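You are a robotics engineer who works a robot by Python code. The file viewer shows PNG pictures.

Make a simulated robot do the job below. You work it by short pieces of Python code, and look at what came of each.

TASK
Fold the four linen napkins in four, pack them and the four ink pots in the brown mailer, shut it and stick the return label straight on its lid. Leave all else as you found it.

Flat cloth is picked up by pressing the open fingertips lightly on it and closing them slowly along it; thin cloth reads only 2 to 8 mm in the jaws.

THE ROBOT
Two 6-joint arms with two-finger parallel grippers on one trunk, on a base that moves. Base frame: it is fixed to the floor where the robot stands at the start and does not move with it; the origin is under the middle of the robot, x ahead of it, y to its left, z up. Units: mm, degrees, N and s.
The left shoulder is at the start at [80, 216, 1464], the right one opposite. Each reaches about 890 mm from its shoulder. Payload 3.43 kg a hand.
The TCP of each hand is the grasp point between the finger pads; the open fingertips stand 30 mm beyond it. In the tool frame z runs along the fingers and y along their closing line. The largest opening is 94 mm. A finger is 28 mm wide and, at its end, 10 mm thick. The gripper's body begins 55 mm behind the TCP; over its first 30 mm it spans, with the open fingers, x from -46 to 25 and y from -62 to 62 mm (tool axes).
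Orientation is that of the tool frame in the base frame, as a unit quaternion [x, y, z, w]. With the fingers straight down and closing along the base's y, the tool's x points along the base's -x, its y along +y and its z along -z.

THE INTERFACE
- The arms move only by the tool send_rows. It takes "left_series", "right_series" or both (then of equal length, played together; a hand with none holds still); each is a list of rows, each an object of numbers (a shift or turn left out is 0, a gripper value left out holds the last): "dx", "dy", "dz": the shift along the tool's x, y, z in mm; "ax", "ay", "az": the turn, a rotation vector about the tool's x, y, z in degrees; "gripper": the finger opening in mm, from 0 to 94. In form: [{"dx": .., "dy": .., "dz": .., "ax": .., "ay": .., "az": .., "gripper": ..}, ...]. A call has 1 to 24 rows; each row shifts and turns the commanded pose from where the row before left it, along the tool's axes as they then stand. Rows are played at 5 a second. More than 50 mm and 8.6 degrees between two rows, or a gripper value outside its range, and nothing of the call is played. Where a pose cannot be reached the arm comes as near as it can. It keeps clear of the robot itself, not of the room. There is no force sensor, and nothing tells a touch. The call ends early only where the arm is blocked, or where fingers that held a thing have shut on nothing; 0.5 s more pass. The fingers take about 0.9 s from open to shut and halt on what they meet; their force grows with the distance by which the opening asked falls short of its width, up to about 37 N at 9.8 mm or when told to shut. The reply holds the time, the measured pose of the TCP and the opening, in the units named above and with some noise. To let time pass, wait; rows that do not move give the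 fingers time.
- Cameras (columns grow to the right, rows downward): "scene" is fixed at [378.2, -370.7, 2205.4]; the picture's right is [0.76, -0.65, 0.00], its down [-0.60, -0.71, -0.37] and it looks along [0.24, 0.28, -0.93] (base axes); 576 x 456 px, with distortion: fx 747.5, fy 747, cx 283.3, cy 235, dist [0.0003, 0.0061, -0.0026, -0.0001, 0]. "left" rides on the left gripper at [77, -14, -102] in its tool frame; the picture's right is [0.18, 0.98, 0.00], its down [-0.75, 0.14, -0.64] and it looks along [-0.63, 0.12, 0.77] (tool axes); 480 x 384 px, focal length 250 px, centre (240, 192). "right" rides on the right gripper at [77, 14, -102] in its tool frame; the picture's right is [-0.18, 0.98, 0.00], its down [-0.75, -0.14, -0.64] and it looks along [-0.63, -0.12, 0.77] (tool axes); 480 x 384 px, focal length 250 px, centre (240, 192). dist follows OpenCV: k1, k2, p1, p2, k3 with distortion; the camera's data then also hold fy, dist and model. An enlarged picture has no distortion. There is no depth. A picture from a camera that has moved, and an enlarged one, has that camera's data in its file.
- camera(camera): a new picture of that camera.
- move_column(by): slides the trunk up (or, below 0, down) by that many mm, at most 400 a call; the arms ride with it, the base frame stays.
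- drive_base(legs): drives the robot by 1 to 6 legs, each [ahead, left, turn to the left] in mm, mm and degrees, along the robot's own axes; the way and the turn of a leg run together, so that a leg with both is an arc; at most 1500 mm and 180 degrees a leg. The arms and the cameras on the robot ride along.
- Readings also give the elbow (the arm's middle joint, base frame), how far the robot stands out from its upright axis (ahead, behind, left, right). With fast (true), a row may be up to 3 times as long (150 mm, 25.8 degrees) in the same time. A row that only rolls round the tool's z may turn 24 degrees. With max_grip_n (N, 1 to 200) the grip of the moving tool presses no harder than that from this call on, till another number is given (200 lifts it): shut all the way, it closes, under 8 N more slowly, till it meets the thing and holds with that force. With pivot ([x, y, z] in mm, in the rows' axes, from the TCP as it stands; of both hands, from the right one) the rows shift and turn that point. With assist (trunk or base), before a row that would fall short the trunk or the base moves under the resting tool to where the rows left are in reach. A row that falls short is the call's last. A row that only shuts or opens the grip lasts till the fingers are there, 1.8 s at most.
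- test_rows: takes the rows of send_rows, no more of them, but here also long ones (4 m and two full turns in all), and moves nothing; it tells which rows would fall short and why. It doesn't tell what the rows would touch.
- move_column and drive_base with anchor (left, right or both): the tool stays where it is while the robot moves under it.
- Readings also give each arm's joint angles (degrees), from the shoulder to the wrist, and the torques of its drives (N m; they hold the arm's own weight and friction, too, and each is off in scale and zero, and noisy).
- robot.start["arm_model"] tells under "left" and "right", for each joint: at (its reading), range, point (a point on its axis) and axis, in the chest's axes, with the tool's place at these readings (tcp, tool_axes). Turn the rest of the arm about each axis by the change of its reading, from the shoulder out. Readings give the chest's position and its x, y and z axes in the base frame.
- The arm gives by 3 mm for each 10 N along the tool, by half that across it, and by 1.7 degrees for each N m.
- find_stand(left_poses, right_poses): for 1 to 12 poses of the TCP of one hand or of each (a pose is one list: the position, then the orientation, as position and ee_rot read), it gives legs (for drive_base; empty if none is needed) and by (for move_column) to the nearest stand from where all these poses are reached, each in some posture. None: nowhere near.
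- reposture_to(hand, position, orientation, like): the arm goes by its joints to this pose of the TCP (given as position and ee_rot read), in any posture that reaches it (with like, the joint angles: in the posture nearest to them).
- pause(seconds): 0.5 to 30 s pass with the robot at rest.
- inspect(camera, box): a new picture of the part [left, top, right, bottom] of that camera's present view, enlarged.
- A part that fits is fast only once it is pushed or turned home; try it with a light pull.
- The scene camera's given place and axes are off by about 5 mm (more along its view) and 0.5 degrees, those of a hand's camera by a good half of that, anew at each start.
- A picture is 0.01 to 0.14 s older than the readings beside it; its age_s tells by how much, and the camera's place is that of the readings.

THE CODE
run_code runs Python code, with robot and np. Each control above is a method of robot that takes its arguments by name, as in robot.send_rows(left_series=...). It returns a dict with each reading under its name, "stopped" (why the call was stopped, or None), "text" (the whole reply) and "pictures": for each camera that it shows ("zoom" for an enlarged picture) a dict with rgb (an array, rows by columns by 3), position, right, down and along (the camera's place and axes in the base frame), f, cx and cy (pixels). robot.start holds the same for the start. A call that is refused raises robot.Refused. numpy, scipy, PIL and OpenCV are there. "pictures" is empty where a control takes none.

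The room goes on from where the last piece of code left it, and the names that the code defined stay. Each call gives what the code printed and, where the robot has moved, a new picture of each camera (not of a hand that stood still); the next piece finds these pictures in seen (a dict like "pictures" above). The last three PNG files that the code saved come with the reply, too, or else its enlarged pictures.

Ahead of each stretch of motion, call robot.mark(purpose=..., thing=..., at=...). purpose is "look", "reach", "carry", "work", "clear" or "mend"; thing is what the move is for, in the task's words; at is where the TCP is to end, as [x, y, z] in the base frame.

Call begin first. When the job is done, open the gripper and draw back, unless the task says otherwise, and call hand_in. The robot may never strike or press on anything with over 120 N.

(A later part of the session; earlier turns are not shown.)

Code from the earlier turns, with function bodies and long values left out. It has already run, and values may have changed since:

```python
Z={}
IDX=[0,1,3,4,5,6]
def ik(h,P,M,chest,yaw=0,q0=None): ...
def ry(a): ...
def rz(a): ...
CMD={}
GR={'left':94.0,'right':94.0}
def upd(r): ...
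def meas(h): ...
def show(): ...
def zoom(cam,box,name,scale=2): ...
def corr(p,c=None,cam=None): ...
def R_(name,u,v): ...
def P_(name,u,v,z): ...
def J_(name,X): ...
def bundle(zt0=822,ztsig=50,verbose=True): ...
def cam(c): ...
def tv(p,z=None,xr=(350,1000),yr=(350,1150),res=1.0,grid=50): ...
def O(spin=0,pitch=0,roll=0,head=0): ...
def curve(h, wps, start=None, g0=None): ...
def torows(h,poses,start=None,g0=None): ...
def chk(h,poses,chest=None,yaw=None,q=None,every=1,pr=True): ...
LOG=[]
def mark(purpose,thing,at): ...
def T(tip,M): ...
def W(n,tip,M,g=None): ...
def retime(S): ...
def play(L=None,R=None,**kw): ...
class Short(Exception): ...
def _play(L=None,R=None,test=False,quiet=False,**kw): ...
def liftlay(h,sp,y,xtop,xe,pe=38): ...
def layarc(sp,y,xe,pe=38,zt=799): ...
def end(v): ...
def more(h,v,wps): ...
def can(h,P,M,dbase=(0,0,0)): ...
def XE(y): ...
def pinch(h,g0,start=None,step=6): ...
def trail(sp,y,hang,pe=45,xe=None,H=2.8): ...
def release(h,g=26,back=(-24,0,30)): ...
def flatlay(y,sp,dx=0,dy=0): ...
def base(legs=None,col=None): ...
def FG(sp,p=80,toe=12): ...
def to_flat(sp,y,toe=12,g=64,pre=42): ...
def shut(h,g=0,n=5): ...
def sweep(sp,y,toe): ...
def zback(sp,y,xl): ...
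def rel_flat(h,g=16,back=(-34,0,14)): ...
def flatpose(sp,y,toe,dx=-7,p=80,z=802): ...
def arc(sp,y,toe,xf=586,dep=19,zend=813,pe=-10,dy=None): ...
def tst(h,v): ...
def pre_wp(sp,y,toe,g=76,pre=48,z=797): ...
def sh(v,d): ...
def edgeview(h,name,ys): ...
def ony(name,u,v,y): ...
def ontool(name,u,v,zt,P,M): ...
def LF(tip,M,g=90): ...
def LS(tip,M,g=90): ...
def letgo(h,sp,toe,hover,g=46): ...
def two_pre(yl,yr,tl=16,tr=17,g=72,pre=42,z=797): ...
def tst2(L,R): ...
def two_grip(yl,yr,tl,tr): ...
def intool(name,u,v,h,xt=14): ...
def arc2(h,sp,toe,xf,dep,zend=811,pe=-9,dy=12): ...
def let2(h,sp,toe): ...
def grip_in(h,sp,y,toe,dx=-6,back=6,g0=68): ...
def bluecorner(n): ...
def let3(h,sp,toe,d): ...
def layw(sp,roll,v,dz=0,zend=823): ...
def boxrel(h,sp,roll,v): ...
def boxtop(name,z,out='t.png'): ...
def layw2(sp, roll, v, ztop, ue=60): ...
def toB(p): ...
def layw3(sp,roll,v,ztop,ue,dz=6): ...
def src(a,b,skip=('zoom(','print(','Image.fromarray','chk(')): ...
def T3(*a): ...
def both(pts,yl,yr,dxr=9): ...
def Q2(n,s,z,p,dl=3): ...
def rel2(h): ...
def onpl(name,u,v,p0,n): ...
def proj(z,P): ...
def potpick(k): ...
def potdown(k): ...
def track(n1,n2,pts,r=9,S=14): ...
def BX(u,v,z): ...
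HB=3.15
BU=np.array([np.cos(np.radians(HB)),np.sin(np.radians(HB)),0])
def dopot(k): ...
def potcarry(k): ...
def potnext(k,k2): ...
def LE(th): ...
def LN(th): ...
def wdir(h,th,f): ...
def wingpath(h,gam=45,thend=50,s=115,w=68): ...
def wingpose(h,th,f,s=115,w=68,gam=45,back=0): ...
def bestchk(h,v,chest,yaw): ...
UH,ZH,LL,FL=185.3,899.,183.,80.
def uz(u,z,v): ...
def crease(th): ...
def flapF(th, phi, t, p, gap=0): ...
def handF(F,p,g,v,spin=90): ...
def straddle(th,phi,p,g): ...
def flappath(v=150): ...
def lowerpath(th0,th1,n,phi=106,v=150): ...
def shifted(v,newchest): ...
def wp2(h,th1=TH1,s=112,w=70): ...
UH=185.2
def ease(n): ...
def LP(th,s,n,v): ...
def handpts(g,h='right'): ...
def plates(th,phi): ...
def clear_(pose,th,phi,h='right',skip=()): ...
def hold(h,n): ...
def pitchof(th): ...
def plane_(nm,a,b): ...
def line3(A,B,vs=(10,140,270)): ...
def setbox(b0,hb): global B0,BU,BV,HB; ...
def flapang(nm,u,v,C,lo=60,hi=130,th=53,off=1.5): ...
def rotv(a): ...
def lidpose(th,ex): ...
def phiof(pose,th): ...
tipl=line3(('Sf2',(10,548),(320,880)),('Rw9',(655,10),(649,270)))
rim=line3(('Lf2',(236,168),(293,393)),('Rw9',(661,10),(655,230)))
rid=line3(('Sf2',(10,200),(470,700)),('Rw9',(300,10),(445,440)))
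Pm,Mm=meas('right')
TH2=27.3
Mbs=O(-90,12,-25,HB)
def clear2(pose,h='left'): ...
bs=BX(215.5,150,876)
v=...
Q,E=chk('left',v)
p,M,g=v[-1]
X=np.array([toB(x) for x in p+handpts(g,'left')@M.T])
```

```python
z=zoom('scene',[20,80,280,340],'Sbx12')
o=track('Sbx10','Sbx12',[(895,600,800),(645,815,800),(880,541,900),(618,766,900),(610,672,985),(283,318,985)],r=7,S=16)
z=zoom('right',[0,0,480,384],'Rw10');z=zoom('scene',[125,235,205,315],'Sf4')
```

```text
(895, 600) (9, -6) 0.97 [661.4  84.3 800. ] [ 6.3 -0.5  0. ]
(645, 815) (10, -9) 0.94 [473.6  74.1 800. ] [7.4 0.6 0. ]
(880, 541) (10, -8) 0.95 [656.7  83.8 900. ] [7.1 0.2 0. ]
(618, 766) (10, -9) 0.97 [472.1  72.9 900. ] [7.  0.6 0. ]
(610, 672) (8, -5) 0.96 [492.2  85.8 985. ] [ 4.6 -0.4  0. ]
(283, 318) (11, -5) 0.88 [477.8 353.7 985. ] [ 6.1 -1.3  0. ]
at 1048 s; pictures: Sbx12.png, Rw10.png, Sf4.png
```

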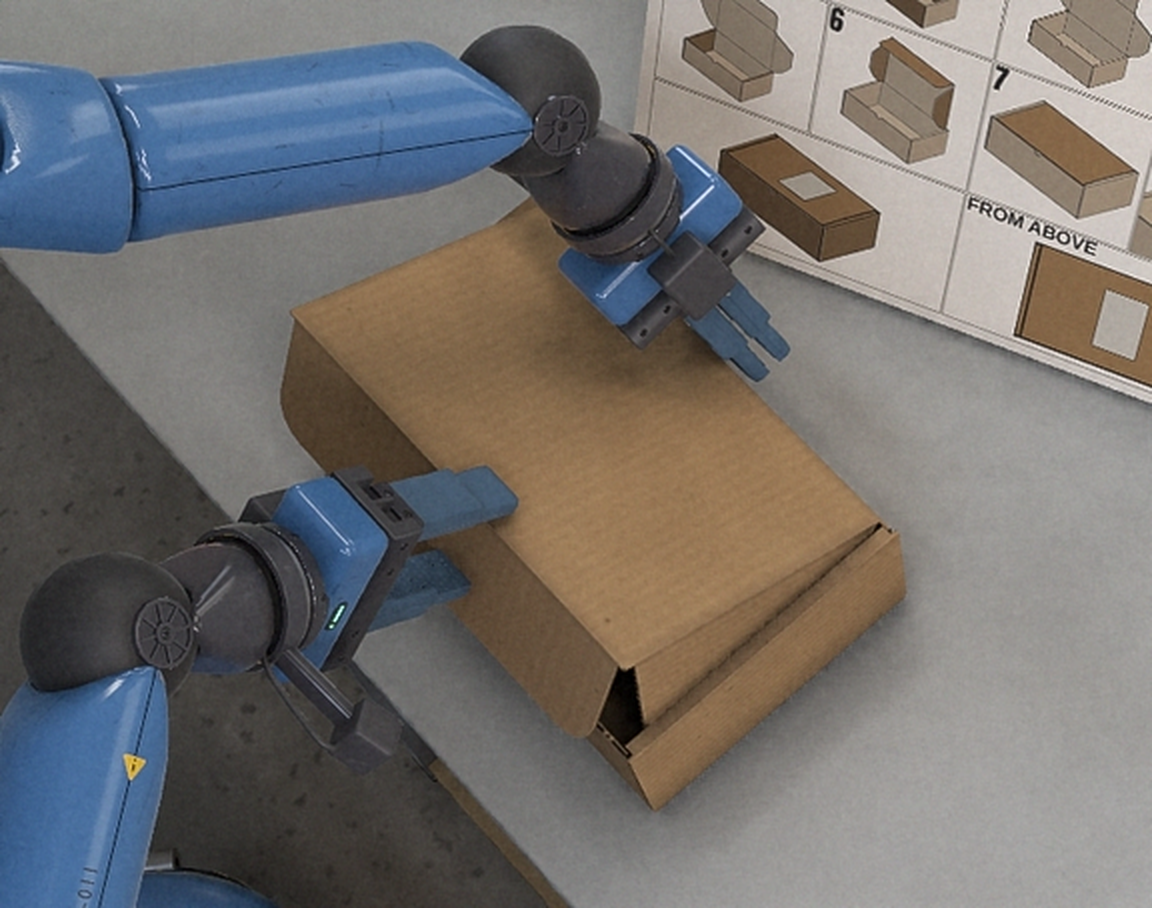

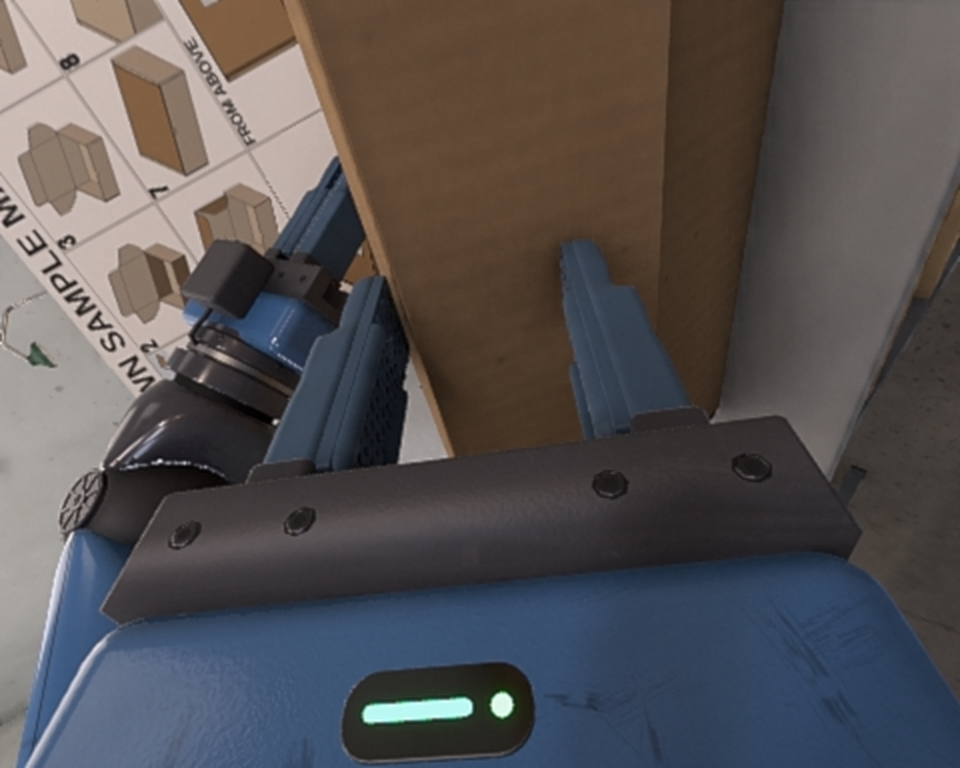

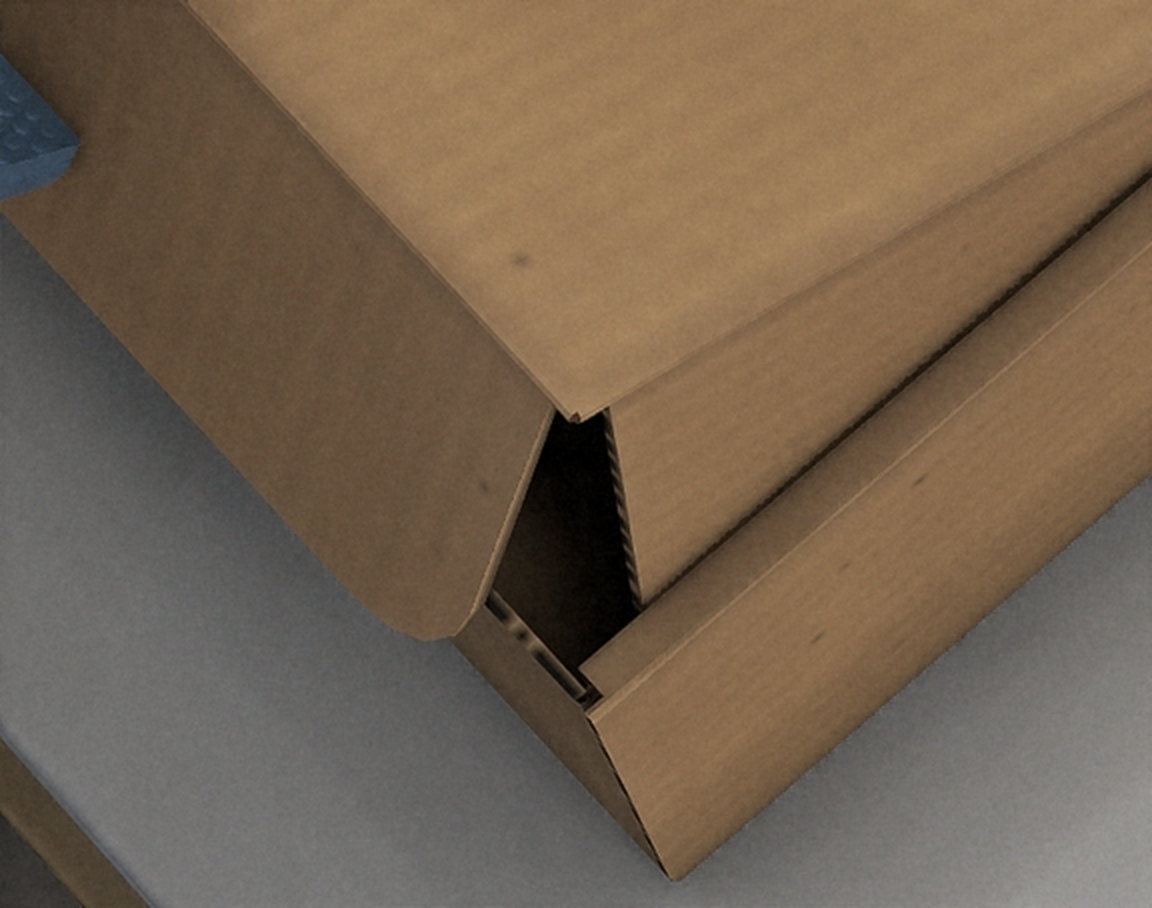

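```python
setbox((443.7+12.5+7.3,361.0-0.5),3.15+0.25)
print('FR outer corner',toB(P_('Sf4',592,718,899)),'lid corner',toB(P_('Sf4',574,420,981)))
print('back edge',toB(P_('Lw10',357,20,900)),toB(P_('Lw10',331,430,900)))
C=crease(26.3)
for a in (('Sf4',30,232),('Sf4',370,610),('Rw10',669,10),('Rw10',660,290)): print(a,flapang(*a,C,th=26.3))
F,x=straddle(28.5,107.5,46,50.7);print(F,x)
tgt=handF(F,46,50.7,150)
v=curve('right',[(6,tgt[0],tgt[1],None)])
print([toB(a[0]+30*a[1][:,2]).tolist() for a in v],clear_(v[-1],28.5,107,skip=('lid','flap')))
mark('work','mailer front flap',v[-1][0])
play(None,v)
z=zoom('scene',[20,80,280,340],'Sbx13');z=zoom('right',[0,0,480,384],'Rw11');z=zoom('scene',[125,235,205,315],'Sf5')
```

```text
FR outer corner [ -2.7 290.  899. ] lid corner [ 18.4 278.7 981. ]
back edge [185.9  67.3 900. ] [185.9 112.3 900. ]
('Sf4', 30, 232) [88.8]
('Sf4', 370, 610) [88.]
('Rw10', 669, 10) [90.]
('Rw10', 660, 290) [89.3]
[ 13.5 938.3] [49.2 26.9]
[[17.7, 157.4, 957.6], [20.4, 155.9, 957.4], [23.1, 154.5, 957.2], [25.8, 153.0, 957.0], [28.4, 151.5, 956.8], [31.1, 150.0, 956.6]] ('front', np.float64(35.0))
left [675.2 235.1 902.4] err [ 1.3 -1.  -0.2] rot [-0.  -0.2  0. ] gap 6.0 q [-10.9  43.    0.   20.3  28.9 -49.  -94.9] tq [-1.39, 19.23, -0.26, 3.51, 0.46, -0.45, 0.09]
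right [480.1 210.7 976.6] err [-1.8 -0.6 -0.8] rot [-0.3 -0.1 -0. ] gap 50.8 q [-42.2  -6.4   0.  100.3 -31.4 -59.5 -43.4] tq [0.89, 8.2, -0.67, 6.8, -0.88, 1.21, -0.12]
t 1049.1 base [21.1, 204.4, -0.1] chest [19.6, 205.2, 1499.4] stopped None
at 1049 s; pictures: scene, right, Sbx13.png, Rw11.png, Sf5.png
```

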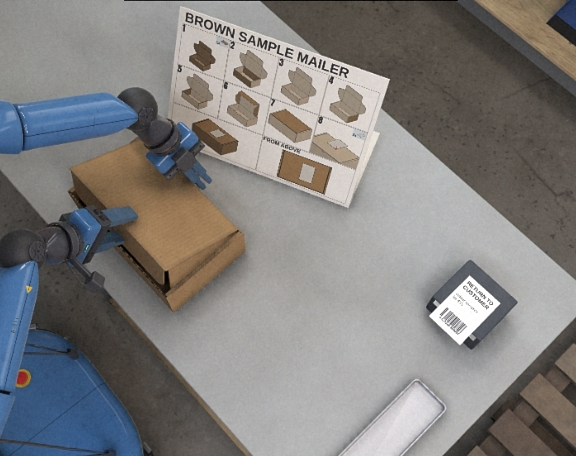

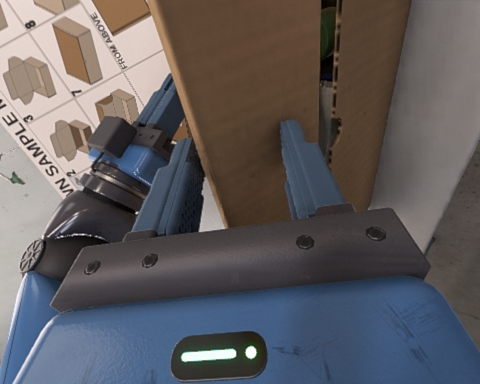

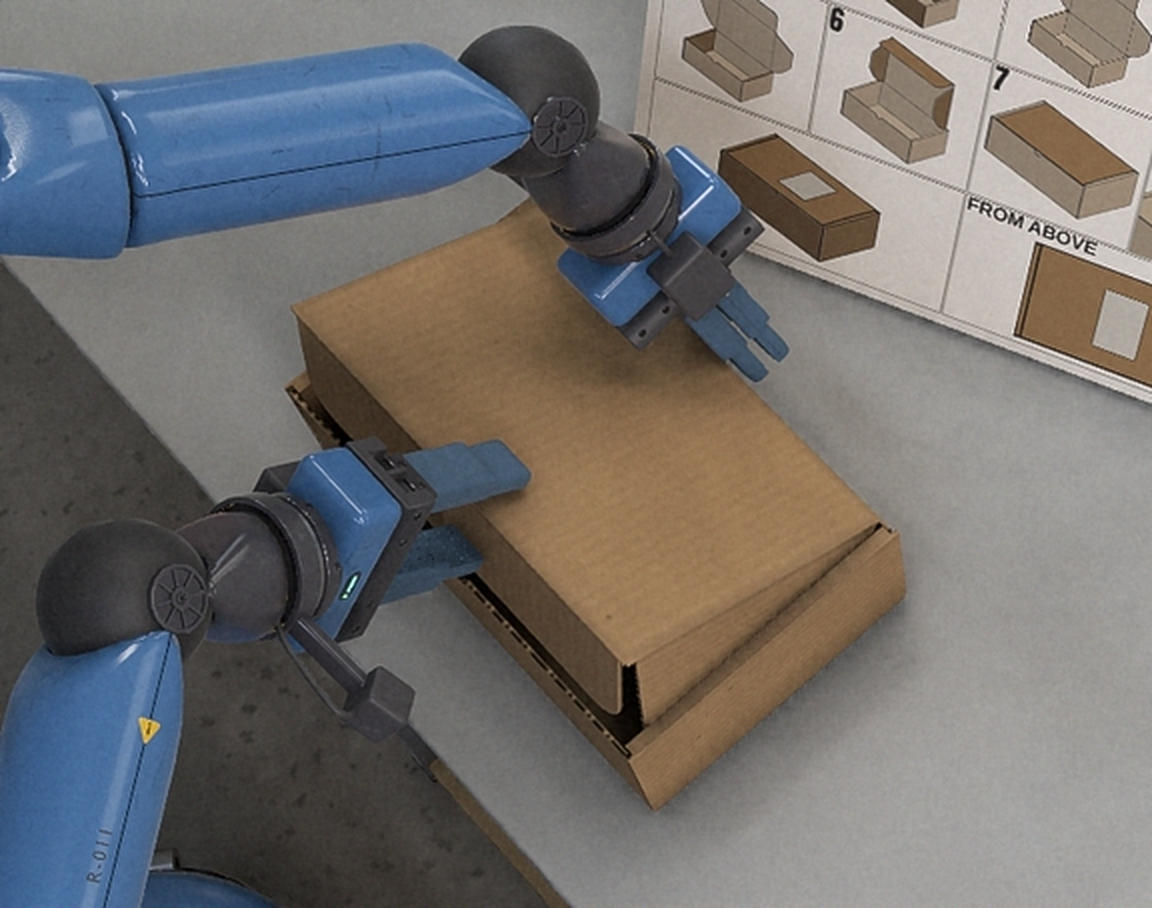

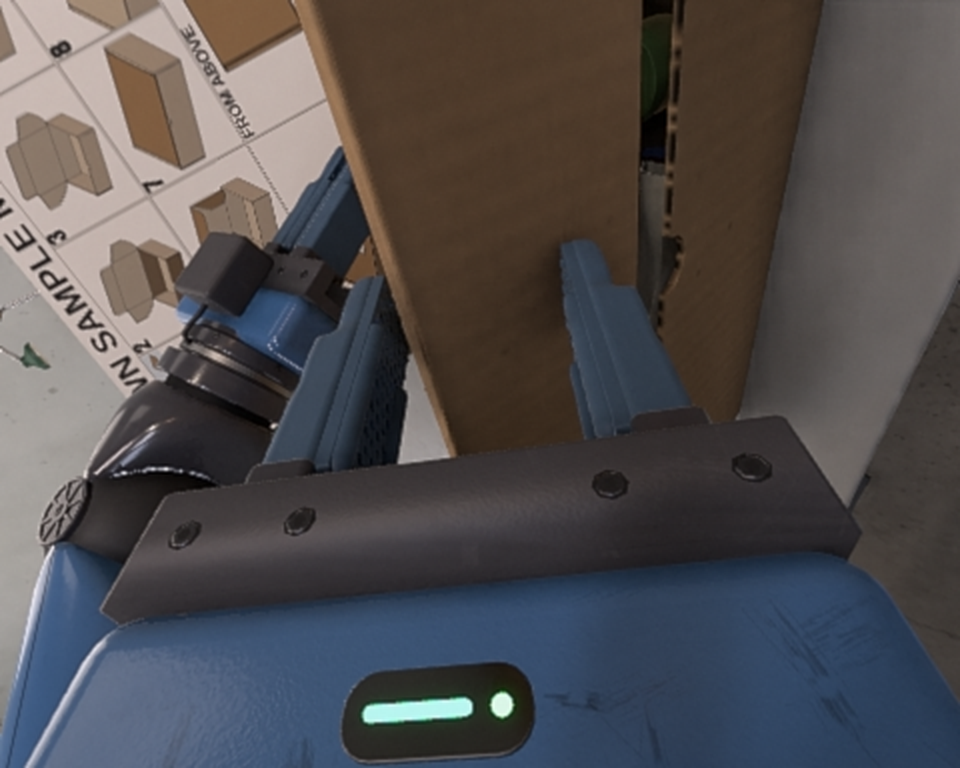

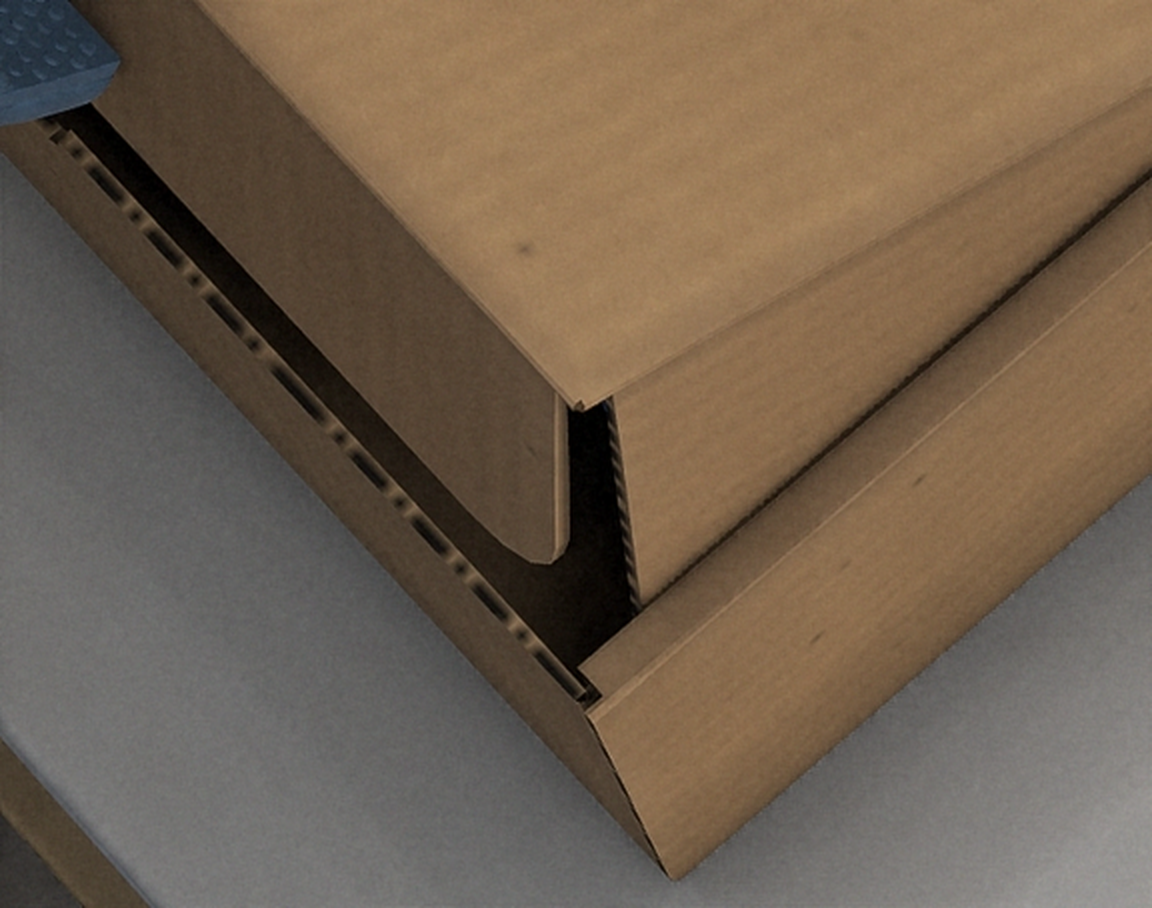

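```python
HG=BX(UH,0,ZH);P0,M0=CMD['right']
def rigid(d): B=rotv(d);return HG+B@(P0-HG),B@M0,GR['right']
v=[rigid(7.3*t) for t in ease(4)]
print(clear_(v[-1],21,107,skip=('lid','flap')))
mark('work','mailer lid',v[-1][0])
play(None,v)
z=zoom('right',[0,0,480,384],'Rw12');z=zoom('scene',[60,150,220,320],'Sf6')
```

```text
('front', np.float64(11.5))
left [675.2 235.1 902.4] err [ 1.3 -1.  -0.2] rot [-0.  -0.2  0. ] gap 6.0 q [-10.9  43.    0.   20.3  28.9 -49.1 -94.8] tq [-1.53, 19.21, -0.65, 3.83, 0.29, -0.37, 0.09]
right [473.3 210.4 955. ] err [-0.1 -0.4  0.6] rot [-0.2  0.   0.3] gap 51.2 q [-45.1  -8.5   0.   94.8 -43.5 -50.7 -30.5] tq [0.45, 5.38, -0.68, 6.13, -0.57, 0.71, -0.13]
t 1050.3 base [21.1, 204.4, -0.1] chest [19.7, 205.1, 1499.4] stopped None
at 1050 s; pictures: scene, right, Rw12.png, Sf6.png
```

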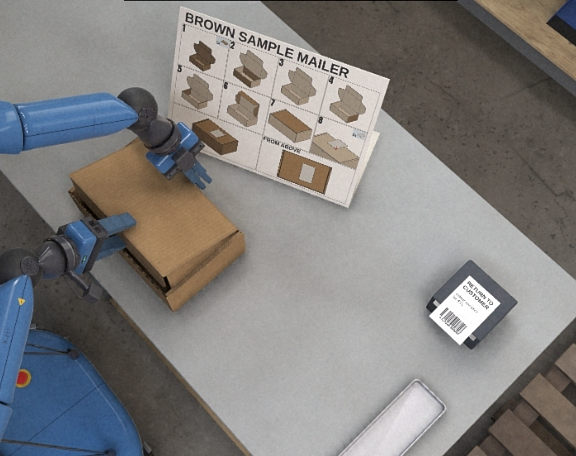

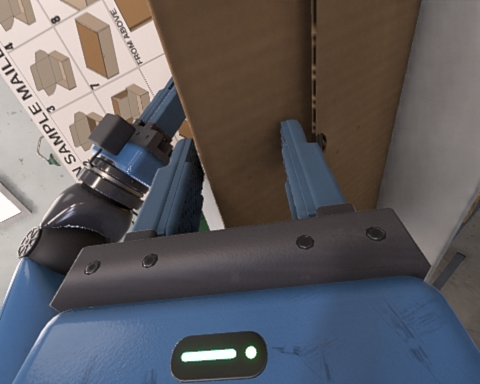

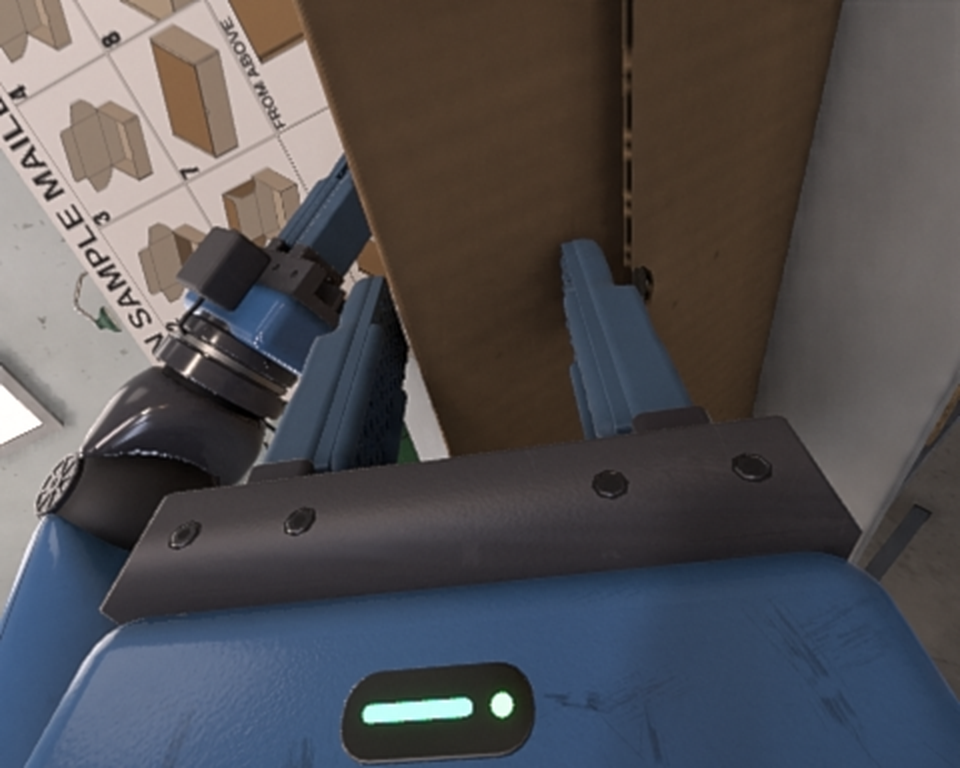

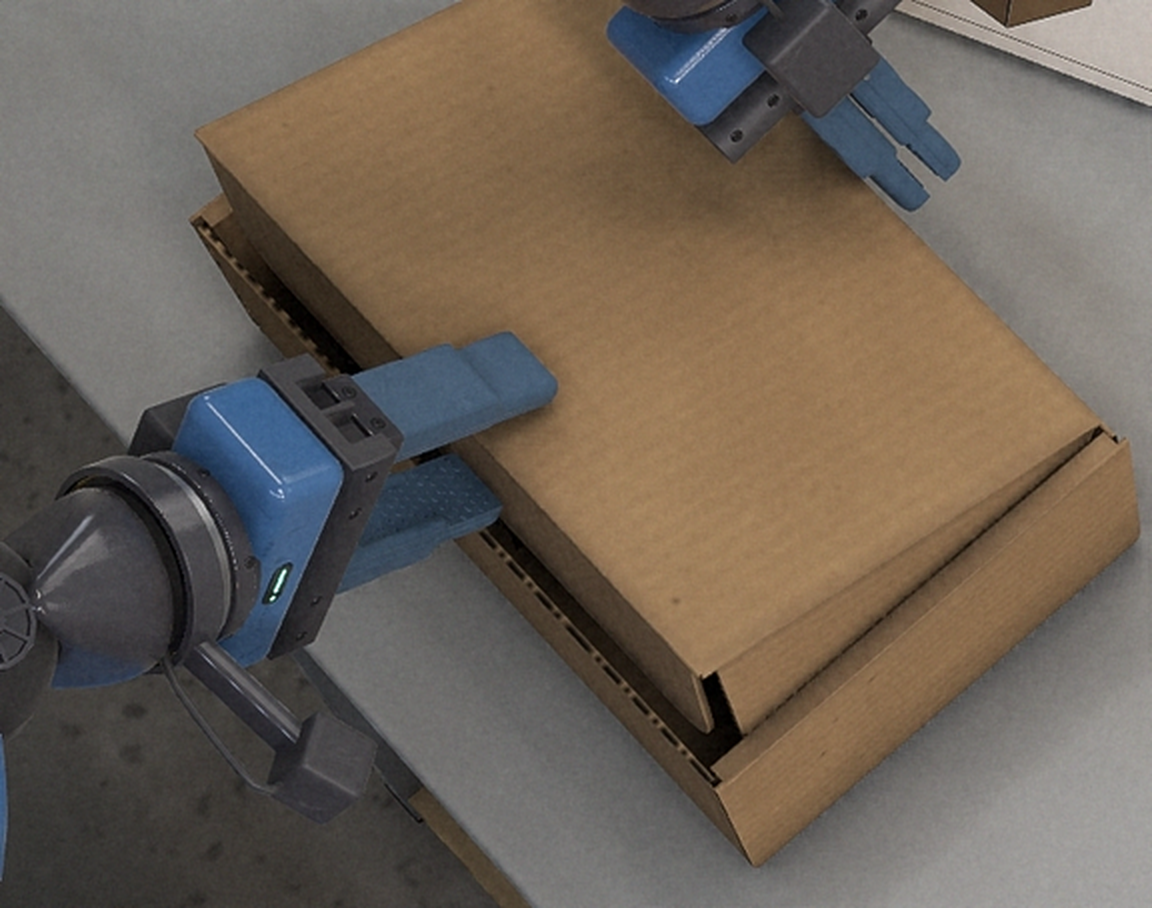

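```python
P0,M0=CMD['right']
cs=[P0+M0@np.array([0,25.35*s,30]) for s in(-1,1)];Rc=max(cs,key=lambda x:toB(x)[0]);r=toB(Rc);print(r)
th0=np.degrees(np.arctan2(r[2]-ZH,UH-r[0]));p0=np.degrees(np.arccos(-M0[2,2]));print(th0,p0)
def press(th,p):
    B=rotv(th0-th);c=HG+B@(Rc-HG);A=rotv(p-p0);return c+A@(P0-Rc),A@M0,GR['right']
TH=[th0-0.4,th0-1.2,th0-2.5,th0-4.5,14,10.5,7,4,1.7,0.2,-0.7]
PP=[p0-6,p0-13,p0-20,p0-25,26,25,25,25,25,25,25]
v=[press(a,b) for a,b in zip(TH,PP)]
for a,t in zip(v,TH):
    print(round(t,1),[toB(a[0]+a[1]@np.array([0,25.35*s,30]))[[0,2]].tolist() for s in(-1,1)],clear_(a,t-0.5,100,skip=('lid','flap')))
chk('right',v);print(tst('right',v))
mark('work','mailer lid',v[-1][0])
play(None,v)
z=zoom('right',[0,0,480,384],'Rw13');z=zoom('scene',[60,120,260,320],'Sf7')
```

```text
[ 40.2 150.  956.8]
21.733248943305682 53.3
21.3 [[39.8, 955.8], [5.4, 918.6]] ('front', np.float64(14.3))
20.5 [[39.0, 953.8], [0.4, 921.0]] ('front', np.float64(17.6))
19.2 [[37.8, 950.5], [-4.5, 922.6]] ('front', np.float64(21.4))
17.2 [[36.1, 945.3], [-8.5, 921.3]] ('front', np.float64(22.6))
14 [[33.7, 936.8], [-11.8, 914.6]] ('front', np.float64(18.3))
10.5 [[31.7, 927.5], [-14.2, 906.1]] ('front', np.float64(13.8))
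7 [[30.3, 918.1], [-15.7, 896.6]] ('front', np.float64(12.9))
4 [[29.5, 909.9], [-16.5, 888.5]] ('front', np.float64(13.6))
1.7 [[29.2, 903.7], [-16.8, 882.3]] ('front', np.float64(14.0))
0.2 [[29.1, 899.6], [-16.8, 878.2]] ('front', np.float64(14.0))
-0.7 [[29.1, 897.1], [-16.8, 875.7]] ('front', np.float64(14.0))
right ik err max 0.0 at 4 min [-43.6  -7.3  90.  -35.1 -75.1 -54.8] max [-37.5  -0.1  99.1 -14.2 -55.5 -38.6] end [-37.7  -0.1  90.  -14.7 -69.4 -53.1]
every row is in reach
left [674.9 234.8 901.5] err [ 1.  -1.3 -1.1] rot [-0.1 -0.2 -0.1] gap 6.5 q [-10.9  43.3   0.   19.5  29.2 -48.6 -95.1] tq [-0.47, 21.29, -0.45, 4.46, 0.54, 0.13, -0.08]
right [466.5 209.9 914. ] err [ 0.6 -0.5  0.4] rot [ 0.3 -0.1  0. ] gap 50.7 q [-37.5  -0.4   0.   90.3 -14.8 -69.2 -53. ] tq [-0.38, 7.19, -0.67, 5.09, -0.15, 0.42, -0.04]
t 1052.9 base [21.1, 204.4, -0.1] chest [19.7, 205.0, 1499.4] stopped None
at 1053 s; pictures: scene, right, Rw13.png, Sf7.png
```

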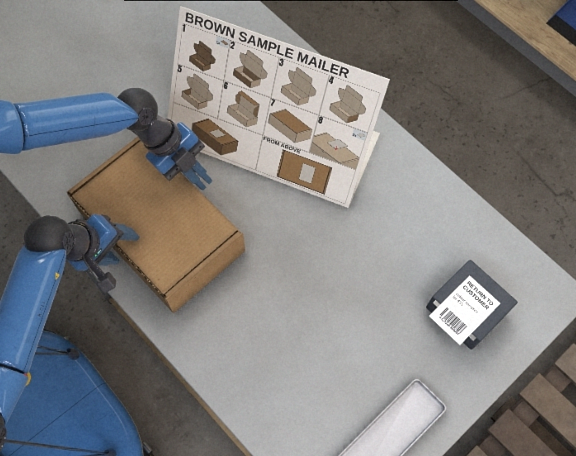

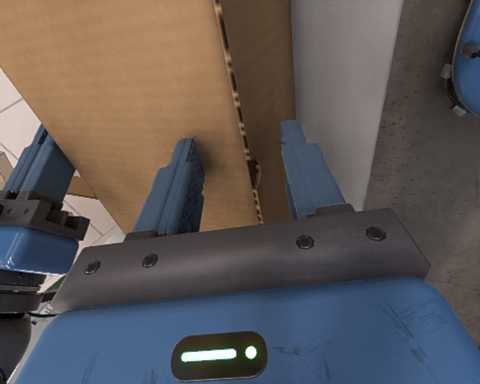

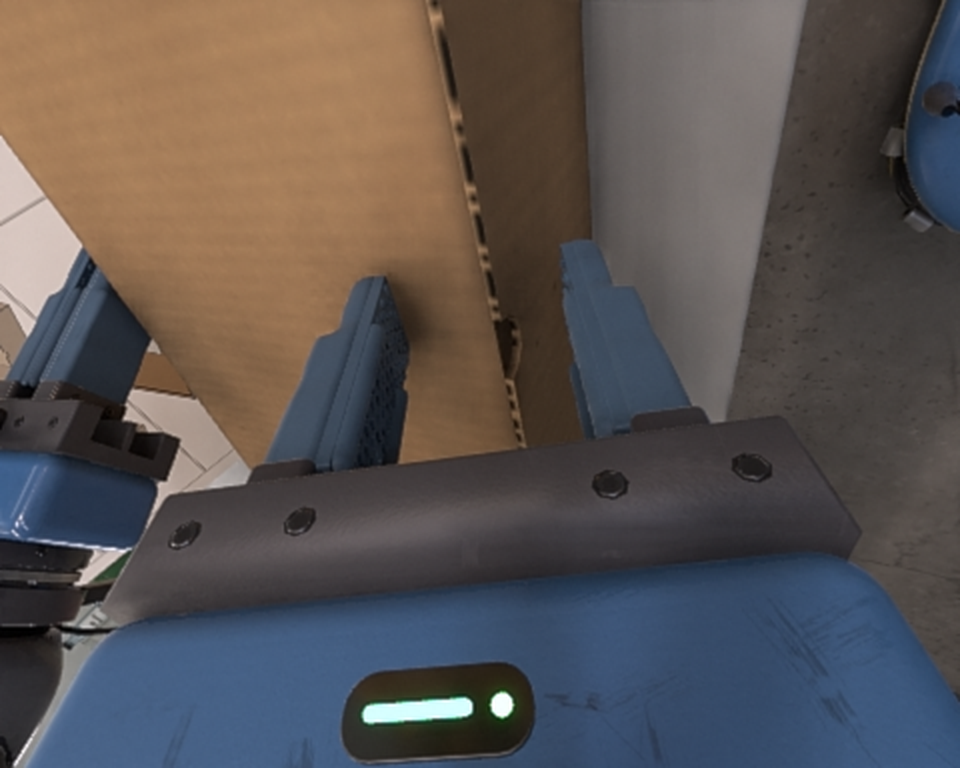

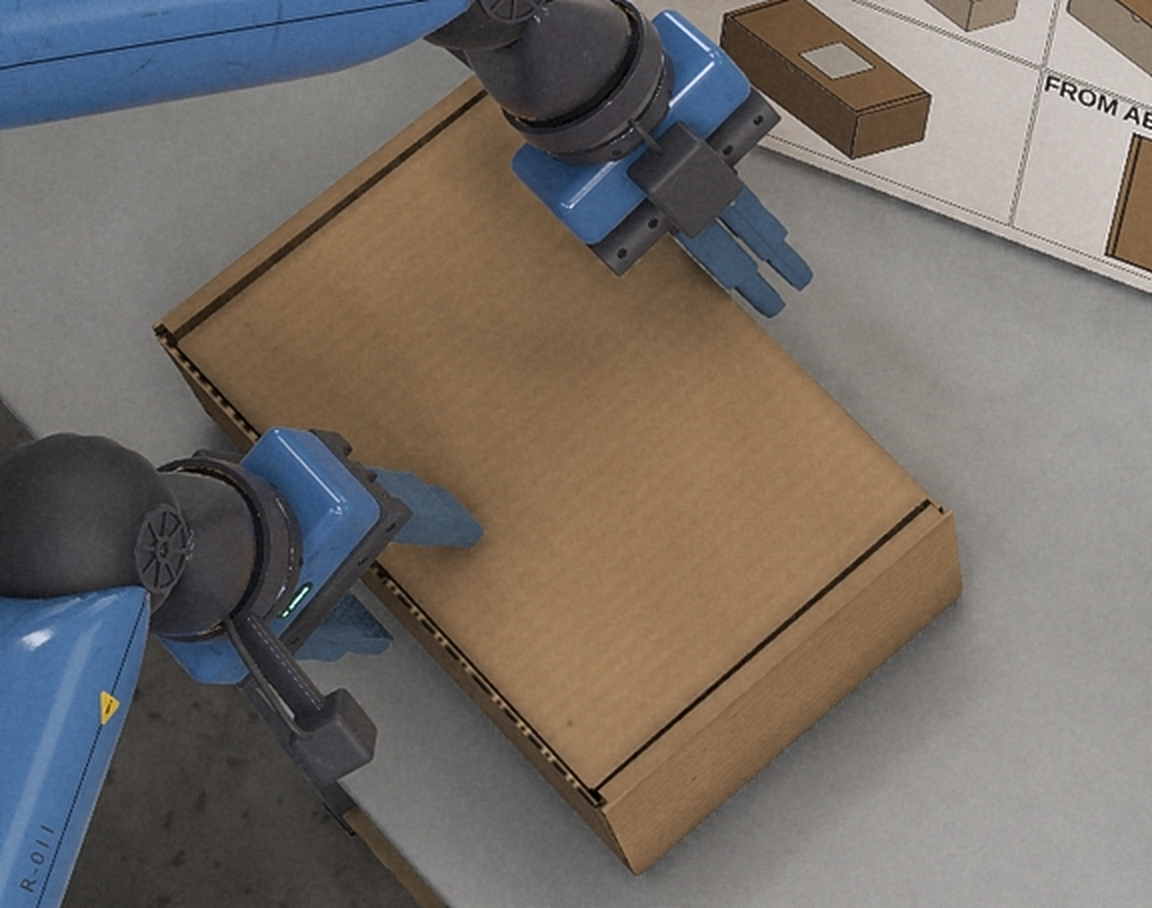

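```python
z=zoom('scene',[420,250,530,355],'Slab')
from PIL import Image
def crop(name,box,out,k=4):
    z=Z[name];s=z['s'];im=Image.fromarray(z['rgb']).resize((z['rgb'].shape[1]*s,z['rgb'].shape[0]*s),Image.BICUBIC).crop(box)
    im.resize((im.width*k,im.height*k),Image.BICUBIC).save(out+'.png')
crop('Rp0',(20,60,300,310),'c1');crop('Rw4',(40,200,260,340),'c2',5)
```

```text
at 1053 s; pictures: Slab.png, c1.png, c2.png
```

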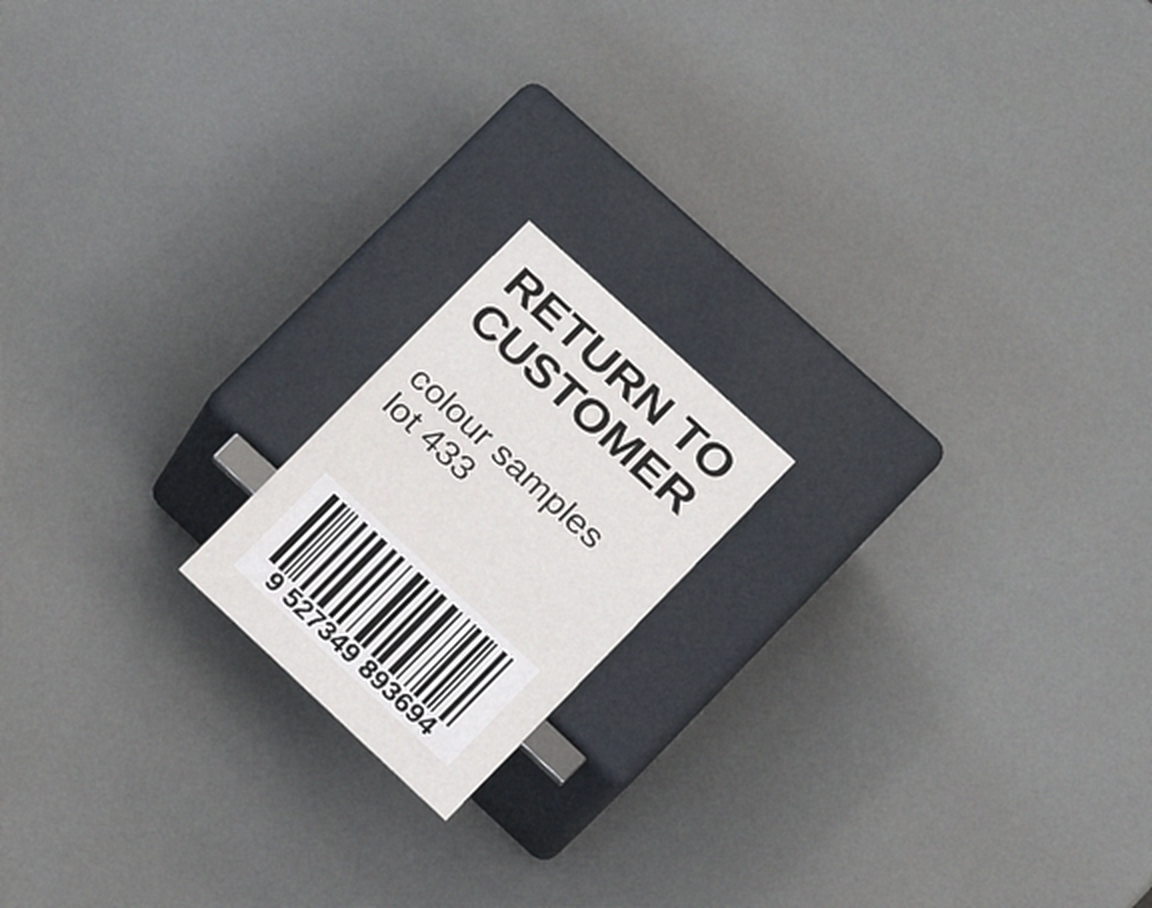

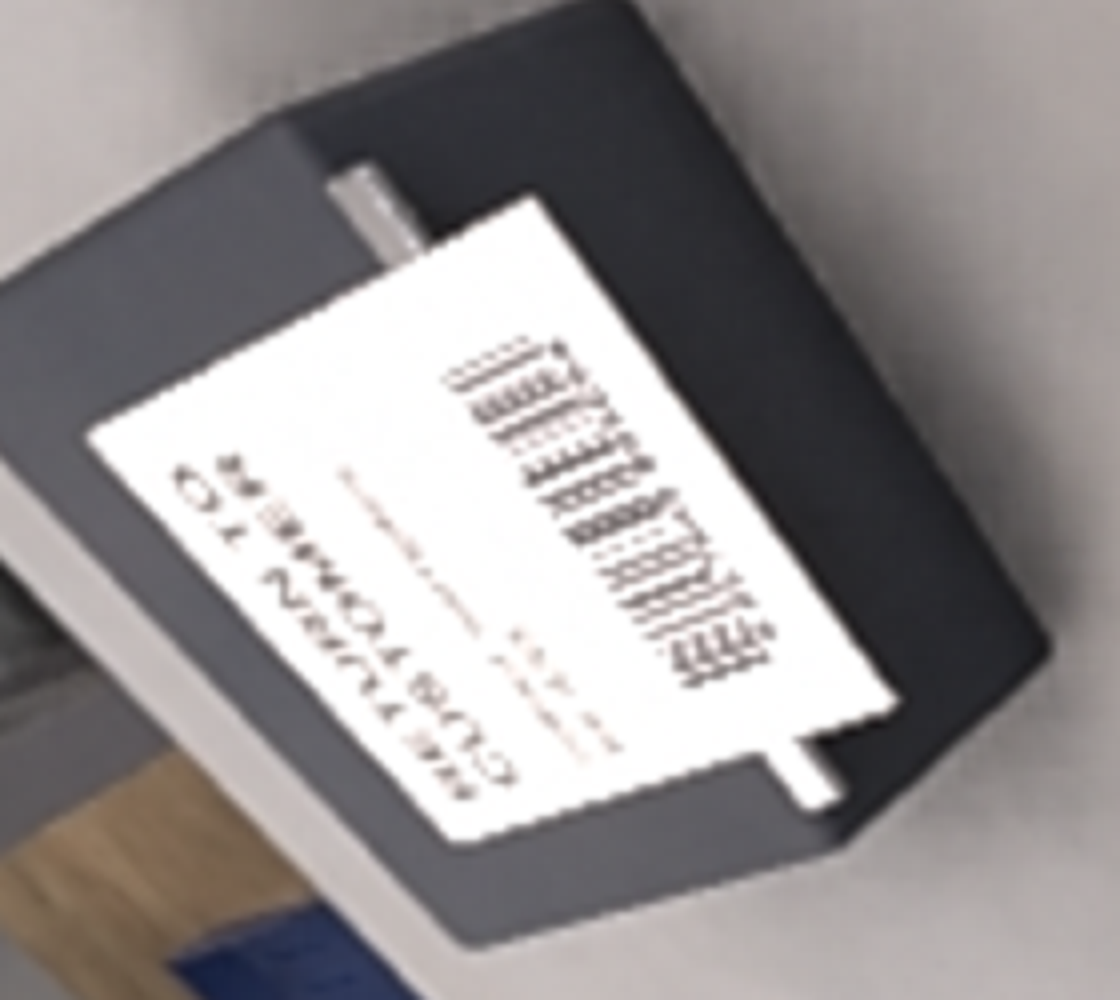

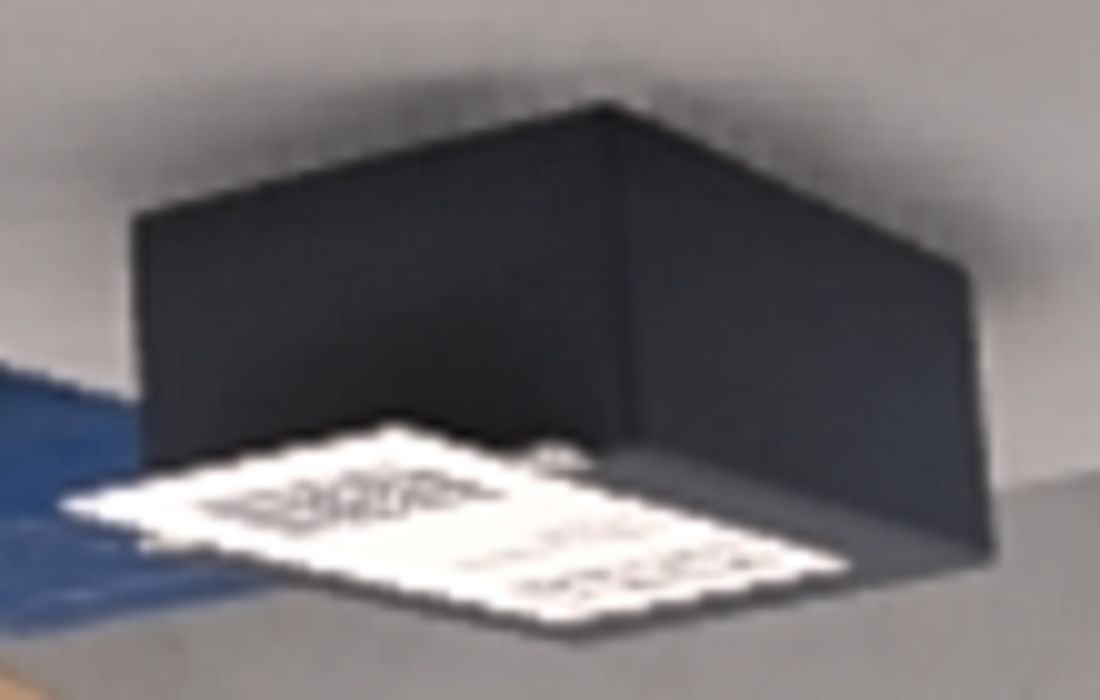

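```python
c1=lambda u,v:('Rp0',20+u/4-0.4,60+v/4-0.4);c2=lambda u,v:('Rw4',40+u/5-0.4,200+v/5-0.4)
LAB={}
for k,a,b,c in (('NL',(179,570),(900,705),(397,425)),('NR',(446,821),(532,195),(55,503)),('FL',(529,221),(455,845),(853,567)),('FR',(796,461),(85,436),(570,628))):
    X,e=T3(('Slab',*a),c1(*b),c2(*c));LAB[k]=X;print(k,X,e,T3(('Slab',*a),c1(*b))[0],T3(('Slab',*a),c2(*c))[0])
print('bar',T3(('Slab',213,457),c1(840,800))[0],T3(('Slab',563,781),c1(370,163))[0],'body top',T3(('Slab',207,405),c1(838,848))[0])
zl=np.mean([LAB[k][2] for k in LAB])
S={k:P_('Slab',*a,zl) for k,a in (('NL',(179,570)),('NR',(446,821)),('FL',(529,221)),('FR',(796,461)))}
d=(S['FL']+S['FR']-S['NL']-S['NR'])/2;w=(S['NL']+S['FL']-S['NR']-S['FR'])/2
print(zl,S,np.linalg.norm(d),np.linalg.norm(w),np.degrees(np.arctan2(d[1],d[0])),np.degrees(np.arctan2(w[1],w[0]))-90)
```

```text
NL [ 833.7 -261.   870.7] [1.3 1.4 0.3] [ 832.7 -261.4  872.3] [ 832.8 -260.1  870.8]
NR [ 838.2 -337.5  871.7] [1.7 2.  0.5] [ 836.6 -337.7  874.2] [ 837.3 -336.   871.8]
FL [ 948.3 -253.4  872.7] [2.  2.2 1.7] [ 945.6 -254.6  875.1] [ 947.  -251.9  873. ]
FR [ 952.9 -329.4  873.5] [1.9 2.4 2.1] [ 950.2 -330.3  875.7] [ 951.9 -327.6  874. ]
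bar [ 855.8 -248.4  873.2] [ 862.6 -347.4  871.7] body top [ 863.4 -239.6  872.7]
872.1500000000001 {'NL': array([ 832.3, -260.2,  872.2]), 'NR': array([ 837.3, -336. ,  872.2]), 'FL': array([ 946.4, -252.8,  872.2]), 'FR': array([ 951.6, -328.5,  872.2])} 114.47265113512462 75.94217531216465 3.742164653120298 3.8444151074351254
at 1053 s; pictures: none, as the robot has not moved
```

```python
LH=3.8;LD=np.array([np.cos(np.radians(LH)),np.sin(np.radians(LH)),0]);LC=np.array([835.2,-298.3,872.5])
print('tray',[P_('Sall3',*a,812).round(0) for a in ((834,754),(890,810),(760,828))],[P_('Rp1',*a,812).round(0) for a in ((527,45),(325,100),(585,430))])
def labpick(sk,sp,depth=17,back=0,dz=0,p=89):
    M=O(sp,p,0,LH+sk);return T(LC+LD*depth+[0,0,dz]-back*M[:,2],M),M
def labplace(sk,sp,p=80,z=915,u=52):
    M=rz(HB)@ry(-(p-89))@rz(-LH)@O(sp,89,0,LH+sk);return T(BX(u,140,z),M),M
for sp in (90,-90):
  for sk in (0,-12):
    for ch in ([20,205,1215],[20,205,1180],[90,130,1300],[90,100,1350]):
        o=''
        for nm,(P,M) in (('pick',labpick(sk,sp)),('place',labplace(sk,sp))):
            best=None
            for q5 in(0,-60,60,-120):
                q,e=ik('right',P,M,ch,0,[0,20,0,70,q5,-30,-sp-q5*1.0])
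                if best is None or e<best[1]-0.1 or (e<0.5 and abs(q[4])<abs(best[0][4])-1): best=(q,e)
            o+=' %s e%.0f %s'%(nm,best[1],best[0][IDX].round(0))
        print(sp,sk,ch,o)
```

```text
tray [array([ 751., -329.,  812.]), array([ 754., -400.,  812.]), array([ 651., -334.,  812.])] [array([ 508., -344.,  812.]), array([ 510., -417.,  812.]), array([ 748., -330.,  812.])]
90 0 [20, 205, 1215]  pick e4 [ 30.  55.  12. -62.  39. -36.] place e0 [-49.  -7. 123. -57. -57. -40.]
90 0 [20, 205, 1180]  pick e0 [ 30.  47.  34. -79.  35. -14.] place e0 [-49.  -5. 128. -54. -61. -47.]
90 0 [90, 130, 1300]  pick e0 [ 27.  29.  45. -66.  34. -28.] place e0 [-67.  -6. 106. -74. -67. -16.]
90 0 [90, 100, 1350]  pick e0 [ 24.  35.  23. -46.  40. -53.] place e0 [-69.  -1.  92. -79. -66.  -6.]
90 -12 [20, 205, 1215]  pick e0 [ 26.  43.  36. -61.  20. -31.] place e0 [-54.  -1. 117. -68. -71. -33.]
90 -12 [20, 205, 1180]  pick e0 [ 26.  40.  47. -85.  18.  -5.] place e0 [-54.   1. 121. -66. -73. -40.]
90 -12 [90, 130, 1300]  pick e0 [ 22.  24.  52. -48.  18. -43.] place e0 [-70.   2.  98. -78. -81. -13.]
90 -12 [90, 100, 1350]  pick e0 [ 18.  28.  36. -23.  27. -70.] place e0 [-72.   6.  83. -80. -80.  -3.]
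-90 0 [20, 205, 1215]  pick e4 [ 30.  55.  12. 118. -39. -36.] place e0 [-49.  -7. 123. -57. -57. 140.]
-90 0 [20, 205, 1180]  pick e0 [ 30.  47.  34. -79.  35. 166.] place e0 [-49.  -5. 128. -54. -61. 133.]
-90 0 [90, 130, 1300]  pick e0 [ 27.  29.  45. -66.  34. 152.] place e0 [-67.  -6. 106. -74. -67. 164.]
-90 0 [90, 100, 1350]  pick e0 [ 24.  35.  23. -46.  40. 127.] place e0 [-69.  -1.  92. 101.  67.  -6.]
-90 -12 [20, 205, 1215]  pick e0 [ 26.  43.  36. -61.  20. 149.] place e0 [-54.  -1. 117. -68. -71. 147.]
-90 -12 [20, 205, 1180]  pick e0 [ 26.  40.  47.  95. -18.  -5.] place e0 [-54.   1. 121. -66. -73. 140.]
-90 -12 [90, 130, 1300]  pick e0 [ 22.  24.  52. -48.  18. 137.] place e0 [-70.   2.  98. -78. -81. 167.]
-90 -12 [90, 100, 1350]  pick e0 [ 18.  28.  36. -23.  27. 110.] place e0 [-72.   7.  83. 100.  80.  -3.]
at 1053 s; pictures: none, as the robot has not moved
```

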